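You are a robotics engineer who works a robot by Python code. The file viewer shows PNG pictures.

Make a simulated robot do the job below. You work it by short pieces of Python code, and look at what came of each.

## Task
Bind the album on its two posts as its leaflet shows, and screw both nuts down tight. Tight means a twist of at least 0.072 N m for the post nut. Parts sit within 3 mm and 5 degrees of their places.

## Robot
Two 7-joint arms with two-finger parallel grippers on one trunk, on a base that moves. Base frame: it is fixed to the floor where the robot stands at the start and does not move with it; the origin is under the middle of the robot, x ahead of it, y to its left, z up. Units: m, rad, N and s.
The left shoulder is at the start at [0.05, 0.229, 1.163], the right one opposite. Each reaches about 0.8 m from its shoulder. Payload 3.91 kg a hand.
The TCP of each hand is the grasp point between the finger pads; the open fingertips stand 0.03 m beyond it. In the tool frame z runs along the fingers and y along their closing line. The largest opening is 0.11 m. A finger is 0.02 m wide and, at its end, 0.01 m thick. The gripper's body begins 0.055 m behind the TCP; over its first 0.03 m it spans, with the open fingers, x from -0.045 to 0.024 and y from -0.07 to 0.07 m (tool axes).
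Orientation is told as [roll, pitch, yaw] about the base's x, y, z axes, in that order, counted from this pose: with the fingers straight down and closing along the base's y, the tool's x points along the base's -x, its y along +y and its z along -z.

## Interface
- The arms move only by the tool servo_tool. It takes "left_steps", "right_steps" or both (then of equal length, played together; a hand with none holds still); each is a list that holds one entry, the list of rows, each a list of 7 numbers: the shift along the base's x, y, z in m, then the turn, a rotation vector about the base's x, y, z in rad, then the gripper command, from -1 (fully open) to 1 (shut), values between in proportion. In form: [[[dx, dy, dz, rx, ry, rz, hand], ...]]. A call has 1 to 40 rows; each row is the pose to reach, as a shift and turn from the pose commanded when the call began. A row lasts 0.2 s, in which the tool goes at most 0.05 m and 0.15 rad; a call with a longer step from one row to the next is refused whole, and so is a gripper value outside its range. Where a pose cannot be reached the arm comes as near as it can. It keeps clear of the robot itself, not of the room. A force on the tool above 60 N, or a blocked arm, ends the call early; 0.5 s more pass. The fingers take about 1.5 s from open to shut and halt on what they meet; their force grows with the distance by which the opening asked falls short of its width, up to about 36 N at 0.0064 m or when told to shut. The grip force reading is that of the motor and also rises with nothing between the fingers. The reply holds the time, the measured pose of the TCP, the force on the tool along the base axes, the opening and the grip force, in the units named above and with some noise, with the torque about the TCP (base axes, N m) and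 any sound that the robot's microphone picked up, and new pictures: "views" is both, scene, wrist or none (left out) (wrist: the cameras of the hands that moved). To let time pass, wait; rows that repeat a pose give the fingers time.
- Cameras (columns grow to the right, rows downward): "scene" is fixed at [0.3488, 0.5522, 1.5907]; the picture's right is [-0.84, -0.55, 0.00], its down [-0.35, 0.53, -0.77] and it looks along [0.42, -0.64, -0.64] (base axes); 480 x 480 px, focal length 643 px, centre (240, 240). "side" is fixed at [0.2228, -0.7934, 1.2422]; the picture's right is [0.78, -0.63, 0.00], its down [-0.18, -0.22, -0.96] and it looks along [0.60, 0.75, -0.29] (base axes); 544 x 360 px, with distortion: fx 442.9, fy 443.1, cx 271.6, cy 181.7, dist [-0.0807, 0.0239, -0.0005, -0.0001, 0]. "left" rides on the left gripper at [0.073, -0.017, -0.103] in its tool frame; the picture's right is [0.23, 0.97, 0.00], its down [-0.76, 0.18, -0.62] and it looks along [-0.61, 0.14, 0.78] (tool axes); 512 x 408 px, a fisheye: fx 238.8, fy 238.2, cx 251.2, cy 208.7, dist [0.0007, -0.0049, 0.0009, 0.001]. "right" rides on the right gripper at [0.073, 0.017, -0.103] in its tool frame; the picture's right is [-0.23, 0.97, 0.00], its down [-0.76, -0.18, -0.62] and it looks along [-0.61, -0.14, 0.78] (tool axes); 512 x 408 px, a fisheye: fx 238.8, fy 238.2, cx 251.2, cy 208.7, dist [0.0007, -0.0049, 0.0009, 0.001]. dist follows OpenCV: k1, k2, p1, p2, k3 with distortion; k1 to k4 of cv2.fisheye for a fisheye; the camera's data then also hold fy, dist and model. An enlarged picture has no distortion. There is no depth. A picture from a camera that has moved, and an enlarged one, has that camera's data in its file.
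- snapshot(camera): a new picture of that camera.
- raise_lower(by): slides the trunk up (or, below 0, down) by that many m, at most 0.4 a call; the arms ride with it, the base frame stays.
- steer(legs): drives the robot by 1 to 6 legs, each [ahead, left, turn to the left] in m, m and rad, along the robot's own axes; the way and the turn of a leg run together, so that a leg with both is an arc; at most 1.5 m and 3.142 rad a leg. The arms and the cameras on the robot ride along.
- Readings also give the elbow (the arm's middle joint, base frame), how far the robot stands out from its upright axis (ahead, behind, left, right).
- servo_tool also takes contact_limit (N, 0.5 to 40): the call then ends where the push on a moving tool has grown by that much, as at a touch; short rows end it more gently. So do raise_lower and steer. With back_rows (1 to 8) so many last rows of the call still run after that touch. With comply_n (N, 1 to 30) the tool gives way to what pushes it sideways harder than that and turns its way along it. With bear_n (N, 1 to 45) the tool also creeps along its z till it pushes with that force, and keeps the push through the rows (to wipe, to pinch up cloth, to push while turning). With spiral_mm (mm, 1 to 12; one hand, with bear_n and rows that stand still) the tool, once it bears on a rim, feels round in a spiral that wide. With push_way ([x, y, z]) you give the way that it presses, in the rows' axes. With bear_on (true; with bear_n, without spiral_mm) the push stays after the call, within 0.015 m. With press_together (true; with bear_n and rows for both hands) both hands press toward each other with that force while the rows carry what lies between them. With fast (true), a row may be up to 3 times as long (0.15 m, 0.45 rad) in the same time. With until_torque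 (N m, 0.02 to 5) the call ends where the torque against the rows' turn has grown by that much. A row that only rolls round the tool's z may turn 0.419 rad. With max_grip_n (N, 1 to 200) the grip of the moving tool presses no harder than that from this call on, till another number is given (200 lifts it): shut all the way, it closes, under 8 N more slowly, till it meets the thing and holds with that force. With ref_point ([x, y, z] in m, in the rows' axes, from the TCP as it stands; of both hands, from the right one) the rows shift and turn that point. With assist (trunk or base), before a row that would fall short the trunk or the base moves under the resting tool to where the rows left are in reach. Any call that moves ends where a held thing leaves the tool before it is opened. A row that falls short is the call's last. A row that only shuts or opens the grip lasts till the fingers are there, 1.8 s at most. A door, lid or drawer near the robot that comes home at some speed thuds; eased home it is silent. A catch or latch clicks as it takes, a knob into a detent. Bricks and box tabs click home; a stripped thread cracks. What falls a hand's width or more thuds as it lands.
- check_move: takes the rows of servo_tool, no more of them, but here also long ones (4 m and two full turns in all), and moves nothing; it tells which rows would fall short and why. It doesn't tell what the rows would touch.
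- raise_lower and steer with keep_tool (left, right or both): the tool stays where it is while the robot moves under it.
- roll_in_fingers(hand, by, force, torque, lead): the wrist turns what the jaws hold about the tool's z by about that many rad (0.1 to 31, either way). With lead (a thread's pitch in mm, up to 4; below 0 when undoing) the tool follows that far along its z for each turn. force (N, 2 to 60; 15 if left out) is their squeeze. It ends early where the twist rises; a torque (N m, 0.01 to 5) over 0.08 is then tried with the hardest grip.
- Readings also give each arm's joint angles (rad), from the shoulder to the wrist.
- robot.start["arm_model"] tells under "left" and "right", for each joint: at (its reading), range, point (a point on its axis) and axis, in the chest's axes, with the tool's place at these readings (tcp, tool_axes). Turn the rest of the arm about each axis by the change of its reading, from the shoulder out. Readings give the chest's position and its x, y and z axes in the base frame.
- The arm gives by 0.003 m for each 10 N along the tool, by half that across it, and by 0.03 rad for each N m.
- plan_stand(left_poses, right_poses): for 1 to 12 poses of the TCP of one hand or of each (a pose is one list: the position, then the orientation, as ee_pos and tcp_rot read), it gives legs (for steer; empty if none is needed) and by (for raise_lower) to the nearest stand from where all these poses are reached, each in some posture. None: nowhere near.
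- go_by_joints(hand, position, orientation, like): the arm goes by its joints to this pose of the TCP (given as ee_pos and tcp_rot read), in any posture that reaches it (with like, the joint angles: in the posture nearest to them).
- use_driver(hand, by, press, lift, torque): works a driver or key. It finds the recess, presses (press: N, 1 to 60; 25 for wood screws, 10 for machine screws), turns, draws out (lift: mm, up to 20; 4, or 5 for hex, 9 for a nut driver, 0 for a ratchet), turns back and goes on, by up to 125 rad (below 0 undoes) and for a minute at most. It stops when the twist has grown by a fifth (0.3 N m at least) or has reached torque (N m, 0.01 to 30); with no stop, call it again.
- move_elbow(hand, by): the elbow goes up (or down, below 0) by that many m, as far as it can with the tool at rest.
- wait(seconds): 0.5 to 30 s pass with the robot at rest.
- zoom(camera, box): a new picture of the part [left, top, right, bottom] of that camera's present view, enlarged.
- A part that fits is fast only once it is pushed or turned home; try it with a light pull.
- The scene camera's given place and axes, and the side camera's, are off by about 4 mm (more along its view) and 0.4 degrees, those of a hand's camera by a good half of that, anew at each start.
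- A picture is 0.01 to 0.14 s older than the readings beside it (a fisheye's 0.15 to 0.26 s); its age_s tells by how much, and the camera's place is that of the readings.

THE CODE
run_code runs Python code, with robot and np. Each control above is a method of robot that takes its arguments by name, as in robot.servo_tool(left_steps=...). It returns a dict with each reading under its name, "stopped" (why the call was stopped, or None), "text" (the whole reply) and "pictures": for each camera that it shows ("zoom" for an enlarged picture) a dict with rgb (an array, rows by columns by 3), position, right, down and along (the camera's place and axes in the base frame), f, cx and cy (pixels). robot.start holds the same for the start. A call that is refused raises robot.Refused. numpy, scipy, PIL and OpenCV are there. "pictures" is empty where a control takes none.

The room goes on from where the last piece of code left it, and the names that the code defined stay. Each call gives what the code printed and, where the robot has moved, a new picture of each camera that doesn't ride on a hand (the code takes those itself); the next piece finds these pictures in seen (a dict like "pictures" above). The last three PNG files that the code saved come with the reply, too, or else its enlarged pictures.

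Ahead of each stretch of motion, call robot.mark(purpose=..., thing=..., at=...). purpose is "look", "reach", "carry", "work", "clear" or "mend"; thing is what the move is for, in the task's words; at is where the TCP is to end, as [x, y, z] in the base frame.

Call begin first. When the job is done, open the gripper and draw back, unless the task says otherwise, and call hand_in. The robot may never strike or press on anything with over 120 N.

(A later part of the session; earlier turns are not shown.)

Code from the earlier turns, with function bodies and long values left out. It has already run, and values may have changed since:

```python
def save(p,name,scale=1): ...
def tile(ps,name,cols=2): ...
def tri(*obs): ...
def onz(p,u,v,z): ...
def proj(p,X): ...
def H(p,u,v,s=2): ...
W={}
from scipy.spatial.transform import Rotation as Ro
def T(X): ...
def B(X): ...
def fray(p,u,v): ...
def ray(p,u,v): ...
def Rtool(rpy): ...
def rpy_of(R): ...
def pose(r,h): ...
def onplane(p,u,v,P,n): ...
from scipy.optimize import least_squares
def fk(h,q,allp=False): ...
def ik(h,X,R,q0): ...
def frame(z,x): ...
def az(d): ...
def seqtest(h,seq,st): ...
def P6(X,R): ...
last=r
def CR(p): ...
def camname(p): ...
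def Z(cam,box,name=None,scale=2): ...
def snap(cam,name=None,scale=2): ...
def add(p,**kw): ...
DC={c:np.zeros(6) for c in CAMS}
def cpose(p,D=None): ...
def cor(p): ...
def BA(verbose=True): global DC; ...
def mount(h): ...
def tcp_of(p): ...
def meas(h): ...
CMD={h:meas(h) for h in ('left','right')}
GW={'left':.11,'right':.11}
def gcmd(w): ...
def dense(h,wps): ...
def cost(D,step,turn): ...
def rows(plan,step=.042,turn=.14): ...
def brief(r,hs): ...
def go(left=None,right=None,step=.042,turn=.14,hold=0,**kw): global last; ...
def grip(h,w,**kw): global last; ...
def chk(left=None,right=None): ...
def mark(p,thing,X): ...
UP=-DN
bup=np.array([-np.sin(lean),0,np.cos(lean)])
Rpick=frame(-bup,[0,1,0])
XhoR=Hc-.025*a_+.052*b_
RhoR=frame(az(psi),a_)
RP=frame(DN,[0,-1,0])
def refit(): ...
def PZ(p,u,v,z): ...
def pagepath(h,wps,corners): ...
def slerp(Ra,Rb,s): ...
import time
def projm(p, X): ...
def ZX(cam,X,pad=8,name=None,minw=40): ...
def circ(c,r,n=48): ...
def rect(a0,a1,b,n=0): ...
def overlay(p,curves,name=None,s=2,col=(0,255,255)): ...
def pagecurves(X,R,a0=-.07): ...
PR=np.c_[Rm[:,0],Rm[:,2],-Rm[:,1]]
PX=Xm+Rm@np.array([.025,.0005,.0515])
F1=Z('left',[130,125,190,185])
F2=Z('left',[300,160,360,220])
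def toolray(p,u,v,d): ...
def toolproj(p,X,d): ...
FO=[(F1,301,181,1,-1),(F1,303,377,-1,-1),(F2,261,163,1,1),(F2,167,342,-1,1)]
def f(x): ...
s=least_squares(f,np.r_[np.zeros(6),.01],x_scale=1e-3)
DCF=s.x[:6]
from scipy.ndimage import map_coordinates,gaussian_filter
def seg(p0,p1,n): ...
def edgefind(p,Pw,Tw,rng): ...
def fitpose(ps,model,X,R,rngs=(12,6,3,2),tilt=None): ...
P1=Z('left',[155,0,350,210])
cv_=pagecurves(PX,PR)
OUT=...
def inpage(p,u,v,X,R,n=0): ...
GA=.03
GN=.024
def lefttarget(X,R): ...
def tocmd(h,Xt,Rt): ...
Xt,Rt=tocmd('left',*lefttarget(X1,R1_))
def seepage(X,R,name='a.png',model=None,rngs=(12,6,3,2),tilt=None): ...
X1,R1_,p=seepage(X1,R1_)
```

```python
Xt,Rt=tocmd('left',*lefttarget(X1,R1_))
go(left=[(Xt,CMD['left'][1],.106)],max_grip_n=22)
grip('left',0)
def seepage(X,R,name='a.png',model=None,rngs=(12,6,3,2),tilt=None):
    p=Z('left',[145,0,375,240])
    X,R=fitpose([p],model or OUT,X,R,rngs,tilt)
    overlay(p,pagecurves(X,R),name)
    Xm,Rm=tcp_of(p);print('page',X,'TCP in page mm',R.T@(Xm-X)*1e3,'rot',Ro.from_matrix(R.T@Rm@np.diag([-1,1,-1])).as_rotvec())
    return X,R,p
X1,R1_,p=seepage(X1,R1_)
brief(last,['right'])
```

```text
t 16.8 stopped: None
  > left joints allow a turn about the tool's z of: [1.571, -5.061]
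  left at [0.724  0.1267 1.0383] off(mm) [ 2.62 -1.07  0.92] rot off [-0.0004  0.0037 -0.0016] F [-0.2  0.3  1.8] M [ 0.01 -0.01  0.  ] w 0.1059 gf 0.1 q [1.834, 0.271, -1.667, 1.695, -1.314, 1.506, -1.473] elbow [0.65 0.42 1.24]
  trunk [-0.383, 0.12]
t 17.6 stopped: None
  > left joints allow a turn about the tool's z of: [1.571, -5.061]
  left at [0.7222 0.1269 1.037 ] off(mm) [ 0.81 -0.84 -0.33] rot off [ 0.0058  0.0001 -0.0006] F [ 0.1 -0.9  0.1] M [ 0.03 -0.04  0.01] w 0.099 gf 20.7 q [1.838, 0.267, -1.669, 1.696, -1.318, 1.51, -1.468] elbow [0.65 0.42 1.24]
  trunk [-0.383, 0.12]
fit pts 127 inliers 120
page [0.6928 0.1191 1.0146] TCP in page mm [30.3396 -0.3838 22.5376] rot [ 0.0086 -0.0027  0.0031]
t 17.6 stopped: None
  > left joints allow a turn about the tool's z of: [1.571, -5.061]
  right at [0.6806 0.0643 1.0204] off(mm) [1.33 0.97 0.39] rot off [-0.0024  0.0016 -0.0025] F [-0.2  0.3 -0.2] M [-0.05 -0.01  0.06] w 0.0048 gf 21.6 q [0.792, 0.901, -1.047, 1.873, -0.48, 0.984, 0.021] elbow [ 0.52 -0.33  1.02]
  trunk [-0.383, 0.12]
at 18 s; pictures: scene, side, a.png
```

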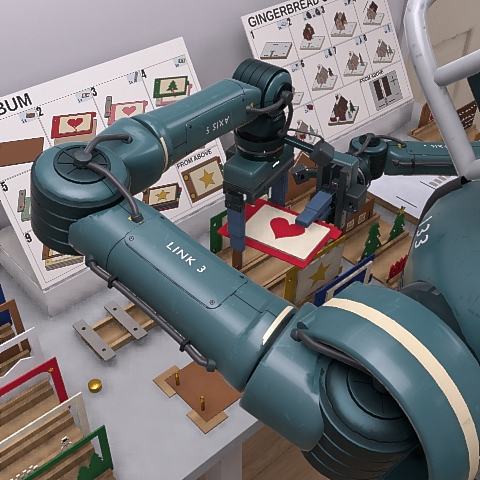

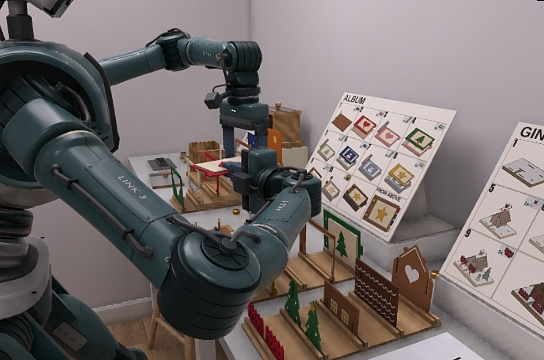

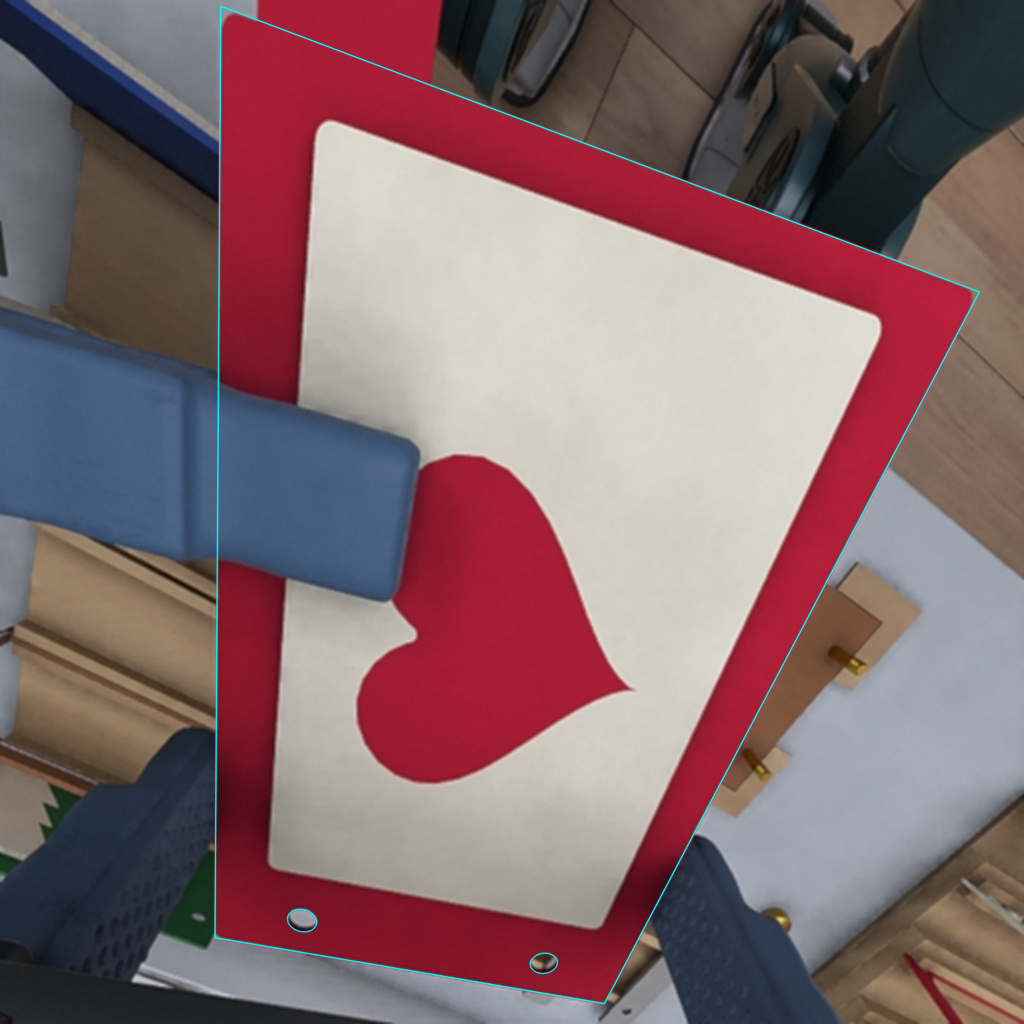

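```python
_brief=brief
def brief(r,hs):
    time.sleep(.7);_brief(r,hs)
def inhand(X,R,p):
    Xm,Rm=tcp_of(p);return Rm.T@(X-Xm),Rm.T@R
def held(IH):
    Xm,Rm=meas('left');return Xm+Rm@IH[0],Rm@IH[1]
IH=inhand(X1,R1_,p)
back=XhoR-.04*RhoR[:,2]
mark('clear','red heart page',back)
grip('right',.03)
go(right=[(back,RhoR,.03)],step=.025)
POST=np.array([.6845,.2955,.831])
PAGE_R=np.c_[[0,1,0],[-1,0,0],[0,0,1]].astype(float)
Xg=np.array([.7653+.1238,-.015,.904])+.002*bup
hov=POST+[0,-.03-.038,.02+.0225]
mark('carry','red heart page',POST+[0,-.03,.004])
L=CMD['left']
go(left=[([.70,.21,.985],slerp(L[1],RP,.6)),(hov,RP)],right=[((back+Xg)/2*[1,1,0]+[0,0,1.01],slerp(RhoR,Rpick,.55)),(Xg+.045*bup,Rpick)],step=.03)
X1,R1_,p=seepage(*held(IH));IH=inhand(X1,R1_,p)
snap('left','b.png')
Q1=ZX('left',[POST+[.04,0,0],POST-[.04,0,0]],name='c.png',pad=10)
```

```text
t 18.4 stopped: None
  > right joints allow a turn about the tool's z of: [3.84, -3.491]
  right at [0.6807 0.0644 1.0205] off(mm) [1.35 1.05 0.53] rot off [-0.0028  0.0013 -0.002 ] F [-0.1 -0.2 -0.1] M [ 0.02  0.01 -0.01] w 0.03 gf 0.1 q [0.792, 0.901, -1.047, 1.873, -0.48, 0.984, 0.021] elbow [ 0.51 -0.33  1.02]
  trunk [-0.383, 0.12]
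t 19.3 stopped: None
  > right joints allow a turn about the tool's z of: [3.84, -3.491]
  right at [0.6899 0.0259 1.0185] off(mm) [ 0.24  1.2  -1.5 ] rot off [-0.0009  0.0005 -0.0029] F [-0.3 -0.9  0.3] M [0.03 0.06 0.03] w 0.03 gf 0.0 q [0.775, 0.962, -1.005, 1.817, -0.431, 1.096, -0.016] elbow [ 0.51 -0.35  1.03]
  trunk [-0.383, 0.12]
t 23.0 stopped: None
  > left joints allow a turn about the tool's z of: [2.793, -3.142]
  > right joints allow a turn about the tool's z of: [3.84, -2.094]
  left at [0.6838 0.2268 0.8744] off(mm) [-0.69 -0.69  0.85] rot off [-0.0006 -0.0001 -0.0008] F [-0.2 -0.1  0.5] M [-0.03 -0.01  0.  ] w 0.099 gf 20.6 q [1.663, 0.541, -2.002, 2.007, -1.665, 1.189, -0.105] elbow [0.64 0.5  1.18]
  right at [ 0.886  -0.0137  0.9508] off(mm) [-0.23  1.26 -0.13] rot off [ 0.0003 -0.0038  0.0032] F [ 0.3 -0.1  0.2] M [-0.   -0.03 -0.01] w 0.03 gf 0.1 q [1.463, 0.44, -1.452, 1.241, -1.733, 1.562, -0.777] elbow [ 0.65 -0.22  1.13]
  trunk [-0.383, 0.12]
fit pts 134 inliers 122
page [0.6835 0.1964 0.8518] TCP in page mm [30.2949 -0.4423 22.6281] rot [ 0.0084 -0.0025  0.0024]
at 23 s; pictures: scene, side, a.png, b.png, c.png
```

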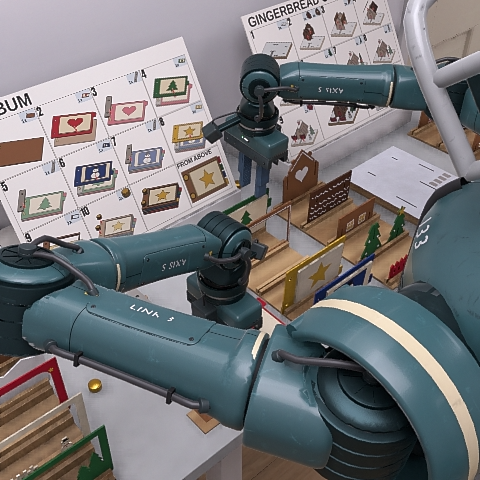

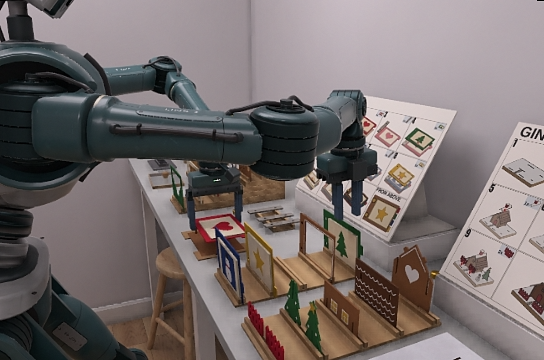

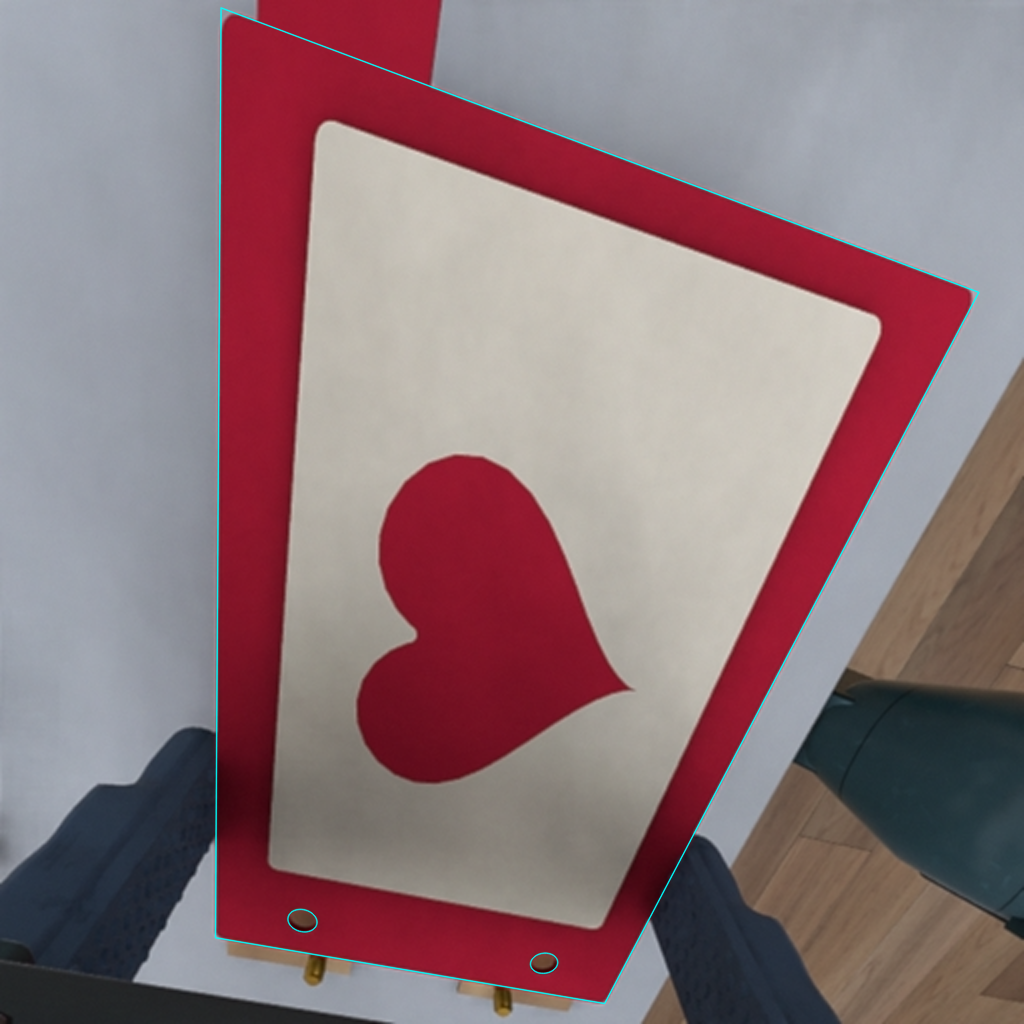

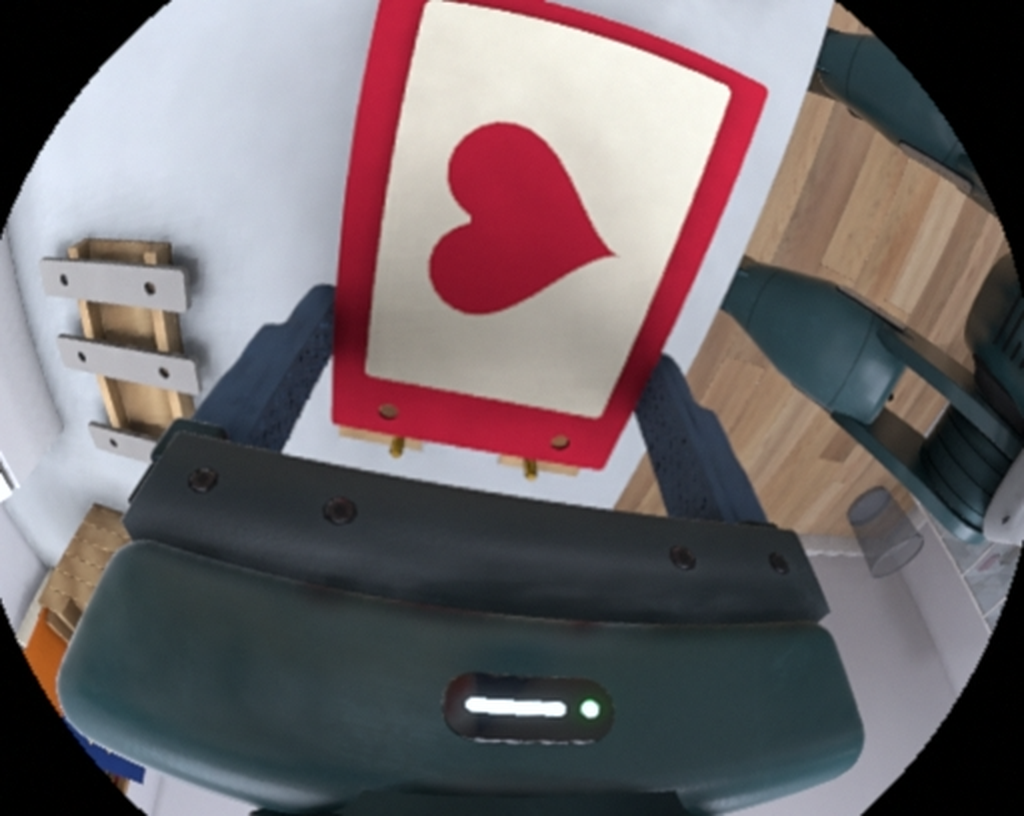

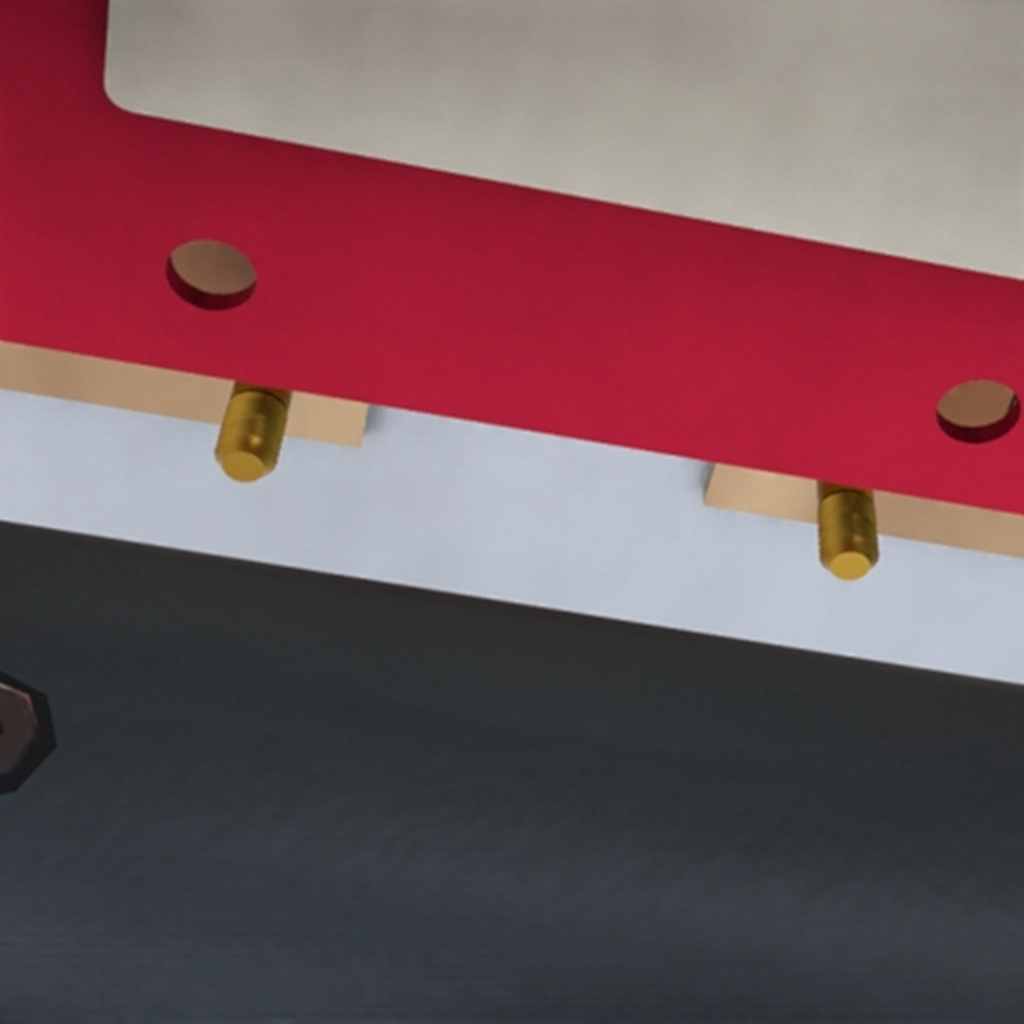

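```python
def pair(p,f,n,dz=0):
    from scipy.optimize import brentq
    g=lambda z:np.linalg.norm(PZ(p,*f,z+dz/2)-PZ(p,*n,z-dz/2))-.06
    z=brentq(g,.7,p['position'][2]-.05);return PZ(p,*f,z+dz/2),PZ(p,*n,z-dz/2)
pf,pn=pair(Q1,(243,465.5),(849.5,565.5));print(pf,pn)
print(X1+R1_@[.06,-.03,0],X1+R1_@[.06,.03,0])
print(pair(Q1,(211,274.5),(978,411),dz=-.06*R1_[2,1]))
print(PZ(Q1,361,446,.802),PZ(Q1,704,504,.802))
Q2=ZX('side',[POST+[.06,0,.03],POST-[.06,0,.03],POST-[.06,.15,0]],name='a.png',pad=3)
Q3=Z('left',[10,110,110,235],'b.png')
print(projm(Q2,[T(W['postFar']),T(W['postNear'])])*2,projm(Q2,[X1+R1_@[.06,-.03,0],X1+R1_@[.06,.03,0]])*2)
```

```text
[0.7118 0.2982 0.8285] [0.6518 0.2981 0.8285]
[0.7137 0.2563 0.8519] [0.6537 0.2565 0.8514]
(array([0.7138, 0.2563, 0.8518]), array([0.6538, 0.2566, 0.8513]))
[0.7016 0.3183 0.802 ] [0.6622 0.3182 0.802 ]
[[718.3288 229.3637]
 [378.7158 282.2301]] [[777.0333 195.5996]
 [425.2378 252.1858]]
at 23 s; pictures: a.png, b.png
```

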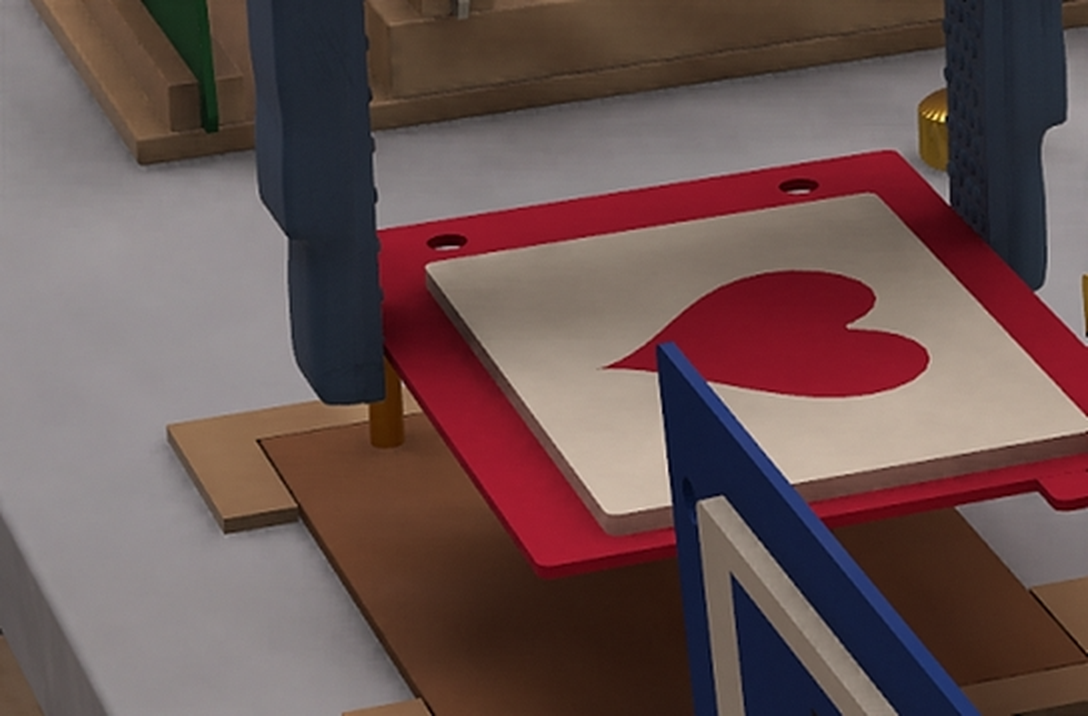

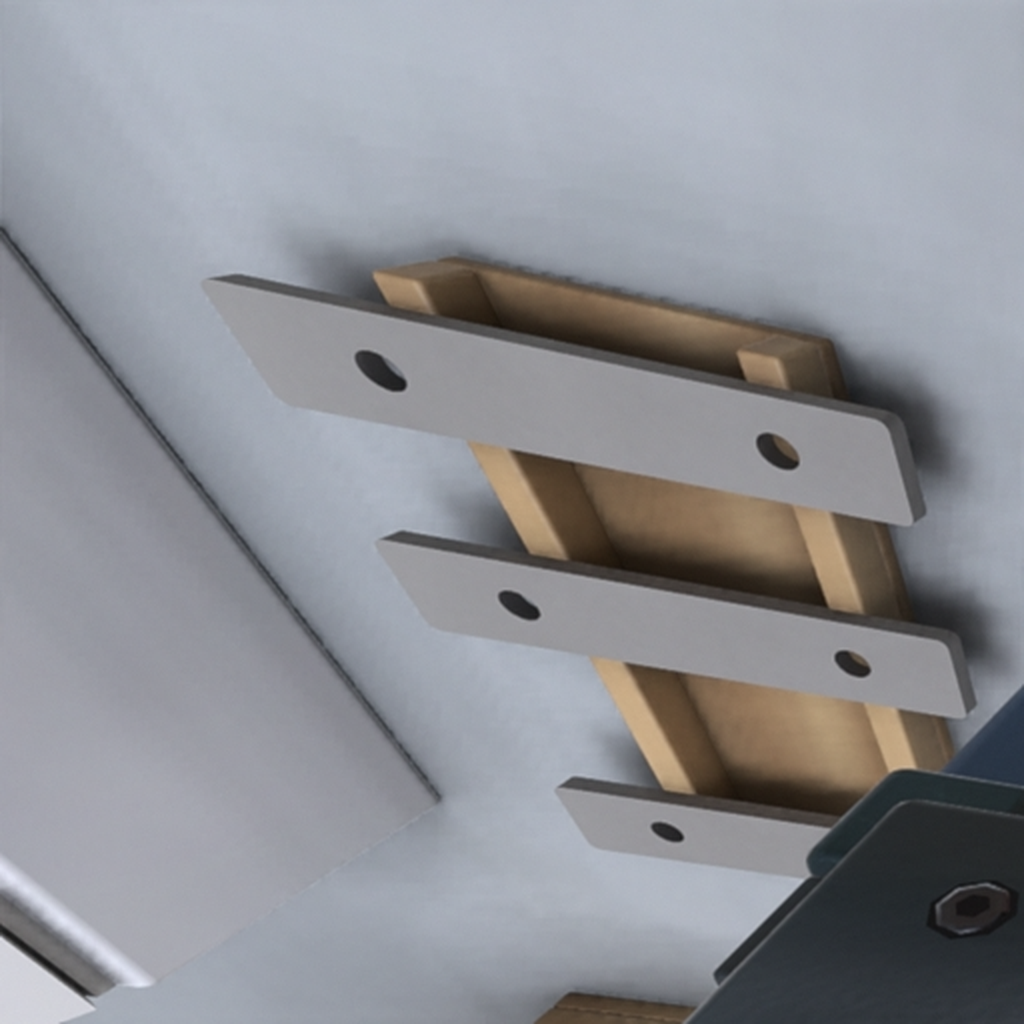

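```python
POST=(pf+pn)/2
PAGE_R=Ro.from_euler('z',.0017).as_matrix()@np.c_[[0,1,0],[-1,0,0],[0,0,1]].astype(float)
def over(IH,h,dv=0):
    Rt=PAGE_R@IH[1].T;Xp=POST+[0,dv,h]-PAGE_R@[.06,0,0]
    return Xp-Rt@IH[0],Rt
def herr(IH):
    X,R=held(IH);e=[(X+R@[.06,s*.03,0]-(POST+PAGE_R@[0,s*.03,0]))*1e3 for s in(-1,1)];print('holes minus post tops mm',np.round(e[0],2),np.round(e[1],2),'normal',R[:,2]);return np.mean(e,0)/1e3
def holeview(IH,name='a.png'):
    X,R=held(IH);ims=[];ps=[]
    for s in(-1,1):
        c=X+R@[.06,s*.03,0];q=ZX('left',[c],minw=60);pt=POST+PAGE_R@[0,s*.03,0];ps.append(q)
        a=overlay(q,[X+circ([.06,s*.03,0],.0034)@R.T,circ(pt,.002)],s=4);b=overlay(q,[],s=4)
        u,v=(projm(q,c)[0]*4).astype(int);q['off']=(u-250,v-250)
        ims+=[b[v-250:v+250,u-250:u+250],a[v-250:v+250,u-250:u+250]]
    tile(ims,name);return ps
Xt,Rt=tocmd('left',*over(IH,.0045))
go(left=[(Xt+[0,-.008,.008],Rt),(Xt,Rt)],step=.012)
herr(IH);hv=holeview(IH)
```

```text
t 24.3 stopped: None
  > left joints allow a turn about the tool's z of: [2.793, -3.142]
  left at [0.6838 0.2691 0.8553] off(mm) [ 0.82 -0.06  0.52] rot off [ 0.     -0.0033  0.0028] F [-0.   0.5  1.7] M [0.01 0.03 0.  ] w 0.099 gf 21.5 q [1.641, 0.66, -2.051, 2.033, -1.719, 1.162, -0.175] elbow [0.61 0.53 1.17]
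  trunk [-0.383, 0.12]
holes minus post tops mm [1.48 0.75 4.28] [1.48 0.53 4.08] normal [-0.0033 -0.0007  1.    ]
at 24 s; pictures: scene, side, a.png
```

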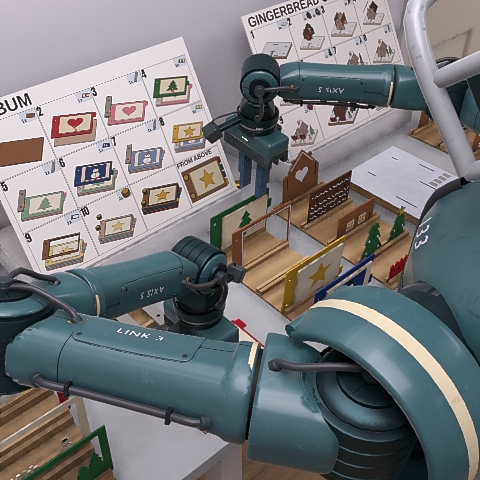

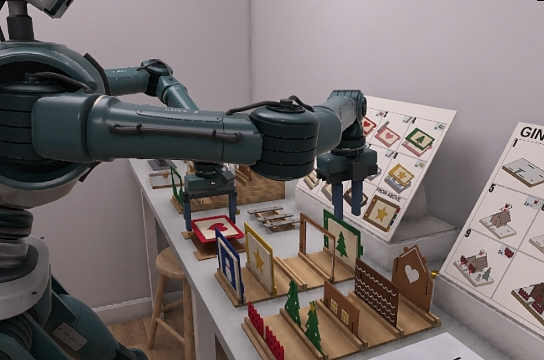

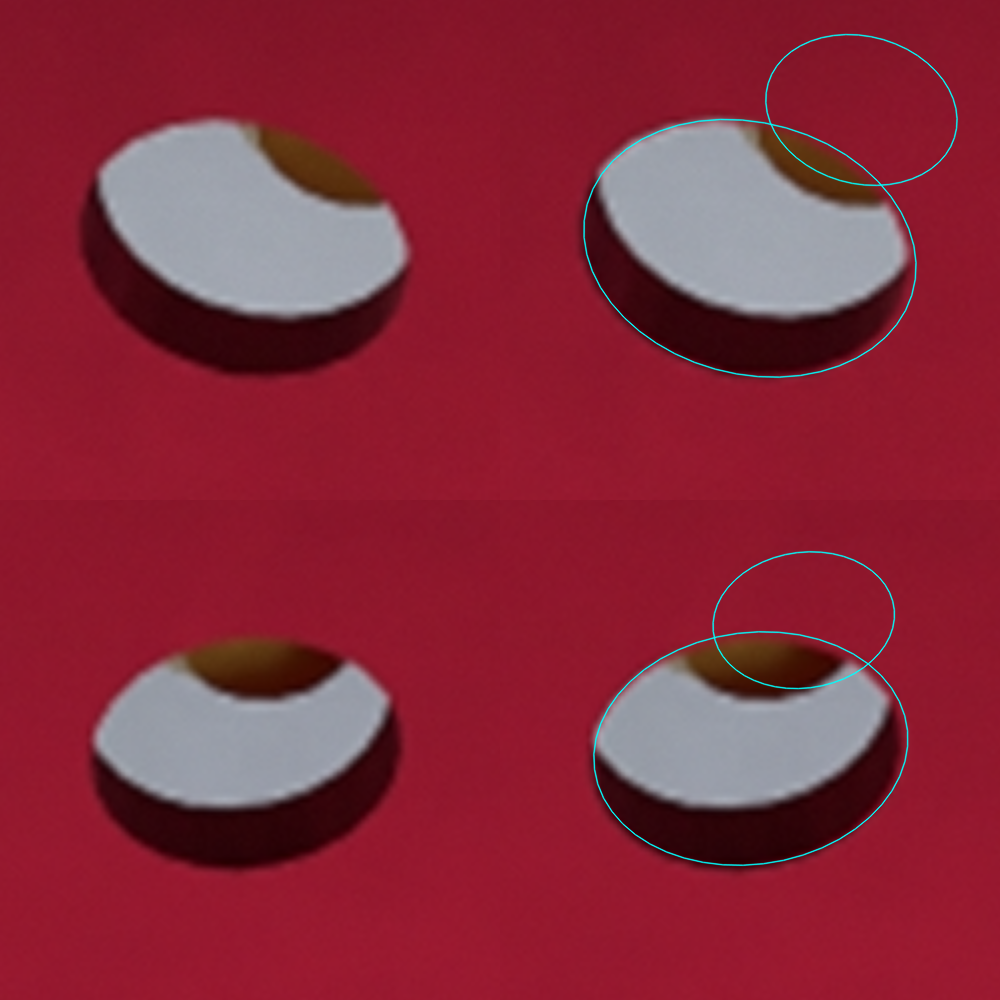

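```python
def path(h,Xs,R=None,w=None,**kw):
    global last
    X0,R0_=CMD[h];rv=np.zeros(3) if R is None else Ro.from_matrix(R@R0_.T).as_rotvec()
    w=GW[h] if w is None else w
    r=robot.servo_tool(**{h+'_steps':[[[float(v) for v in np.r_[B(X-X0),B(rv),gcmd(w)]] for X in Xs]]},**kw);last=r
    CMD[h]=(np.array(Xs[-1]),R0_ if R is None else R);GW[h]=w;brief(r,[h])
    if r['stopped']: CMD[h]=meas(h)
    return r
def thread(corr,total,slow=.007,lim=3.5):
    X0=CMD['left'][0]+np.r_[corr,0]
    zs=[.0002,.0005]+list(np.arange(.0015,slow,.0012));n=max(1,int(np.ceil((total-zs[-1])/.004)))
    zs+=list(np.linspace(zs[-1],total,n+1)[1:])
    return path('left',[X0-z*UP for z in zs],contact_limit=lim)
thread([-.0009,-.0003],.0245)
herr(IH);hv=holeview(IH)
X1,R1_,p=seepage(*held(IH),name='b.png')
Q2=ZX('side',[POST+[.06,0,.01],POST-[.06,0,.03],POST-[.06,.15,0.03]],name='c.png',pad=3)
```

```text
t 27.5 stopped: stopped in row 12 (left hand): the force on the tool changed by as much as was asked; the commanded pose now lies on the row's line, as far along as the tool got
  > left joints allow a turn about the tool's z of: [2.793, -3.142]
  > stopped in row 12 (left hand): the force on the tool changed by as much as was asked; the commanded pose now lies on the row's line, as far along as the tool got
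  left at [0.6807 0.2681 0.8319] off(mm) [-1.4  -0.71  1.56] rot off [ 0.0021 -0.0037  0.0022] F [-0.8 -0.1  0.2] M [-0.02 -0.01 -0.05] w 0.099 gf 20.8 q [1.588, 0.642, -2.07, 2.004, -1.772, 1.131, -0.162] elbow [0.62 0.53 1.15]
  trunk [-0.381, 0.122]
holes minus post tops mm [ -1.61  -0.17 -19.1 ] [ -1.61  -0.35 -19.32] normal [-0.0037 -0.0027  1.    ]
fit pts 131 inliers 126
page [0.6805 0.2379 0.8092] TCP in page mm [30.2828 -0.4588 22.6215] rot [ 0.0086 -0.0027  0.0023]
at 28 s; pictures: scene, side, a.png, b.png, c.png
```

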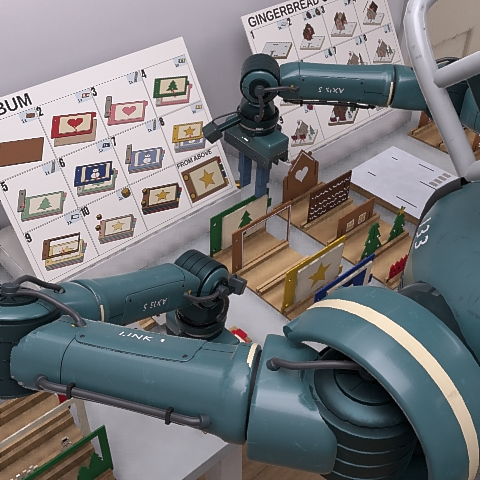

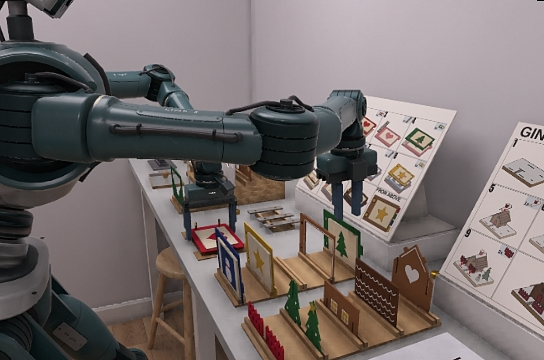

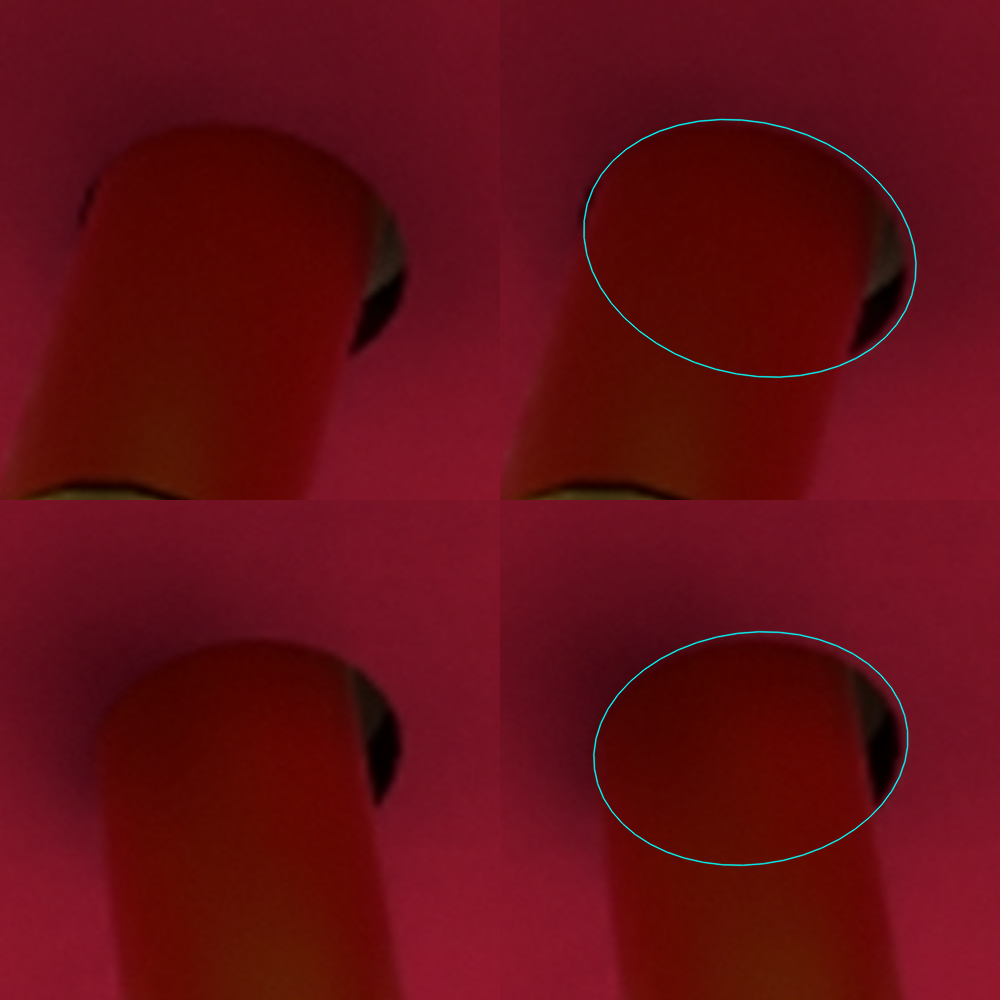

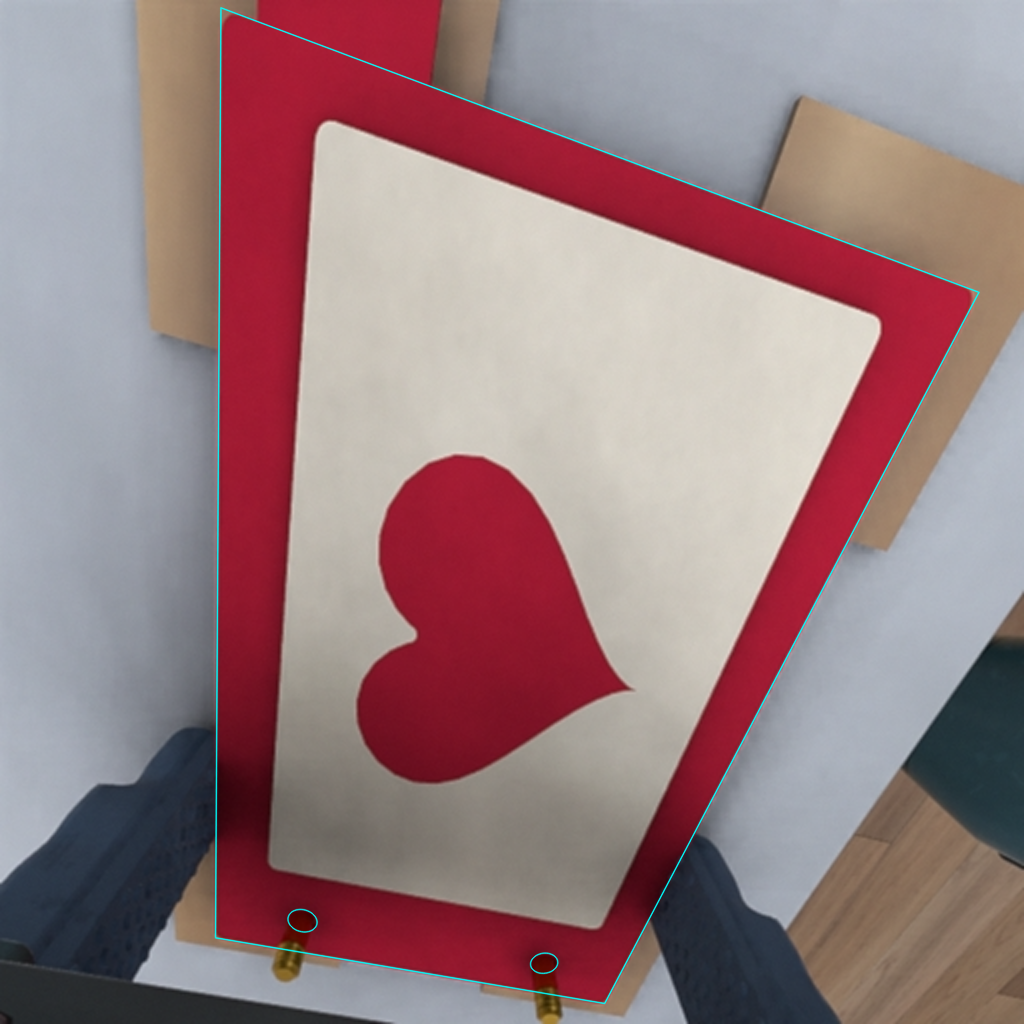

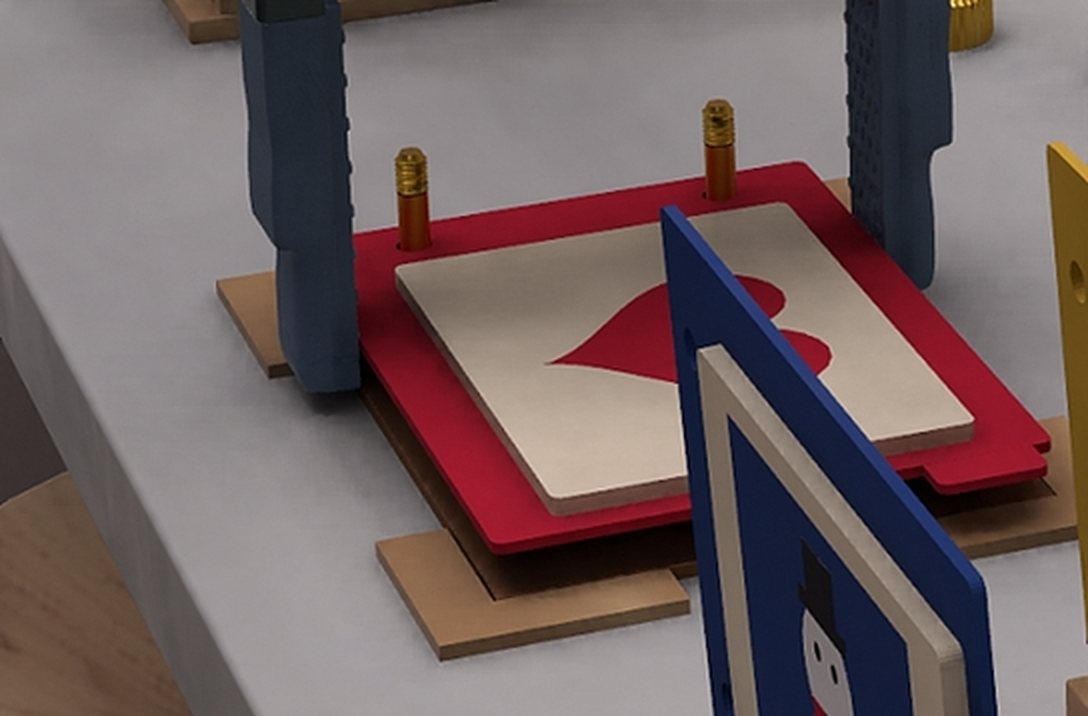

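```python
sp3=np.mean([PZ(Q3,381,371,.8147),PZ(Q3,777,451,.8147)],0);print(sp3,pair(Q3,(381,371),(777,451)))
SPC={3:np.array([.8666-.003,.241+.0025,.8147]),2:np.array([.8669-.003,.286+.0025,.8147]),1:np.array([.8639-.003,.3472+.0025,.8147])}
mark('clear','red heart page',CMD['left'][0]+.04*UP)
grip('left',.11)
X1,R1_,p=seepage(X1-.008*UP,R1_,name='b.png')
mark('reach','first spacer',SPC[3]+.024*UP)
L=CMD['left'][0]
go(left=[(L+.025*UP,None),(L+[.04,-.006,.05],RP),(SPC[3]+[-.04,0,.06],RP),(SPC[3]+.04*UP,RP)],step=.03)
def spacermodel(w=.01): return [seg([.06+w,-.046,0],[.06+w,.046,0],30),seg([.06-w,-.046,0],[.06-w,.046,0],30),seg([.053,.05,0],[.067,.05,0],10),seg([.053,-.05,0],[.067,-.05,0],10)]
q=ZX('left',pagecurves(SPC[3]-[0,.06,0],PAGE_R,.05)[0]);overlay(q,pagecurves(SPC[3]-[0,.06,0],PAGE_R,.05),'a.png')
Q2=ZX('side',[POST+[.06,0,.01],POST-[.06,0,.03],POST-[.06,.15,0.03]],name='c.png',pad=3)
```

```text
[0.8639 0.244  0.8147] (array([0.8945, 0.2445, 0.8141]), array([0.8345, 0.2442, 0.8141]))
t 28.1 stopped: None
  > left joints allow a turn about the tool's z of: [2.793, -3.142]
  left at [0.6807 0.2681 0.8319] off(mm) [ 0. -0. -0.] rot off [-0. -0. -0.] F [-0.2  1.1 -1.2] M [0.01 0.01 0.  ] w 0.1099 gf 0.0 q [1.588, 0.642, -2.07, 2.004, -1.772, 1.131, -0.162] elbow [0.62 0.53 1.15]
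  trunk [-0.381, 0.122]
fit pts 130 inliers 128
page [0.6805 0.238  0.8009] TCP in page mm [30.1924 -0.1737 30.9022] rot [ 0.0059 -0.0044  0.0074]
t 30.3 stopped: None
  > left joints allow a turn about the tool's z of: [2.269, -3.84]
  left at [0.8645 0.2434 0.8555] off(mm) [ 0.88 -0.11  0.85] rot off [-0.0026  0.0022 -0.0034] F [0.4 0.3 0.1] M [ 0.   -0.04  0.02] w 0.1099 gf 0.2 q [1.538, 0.332, -1.915, 1.176, -1.454, 1.232, -0.744] elbow [0.66 0.44 1.15]
  trunk [-0.381, 0.122]
at 30 s; pictures: scene, side, b.png, a.png, c.png
```

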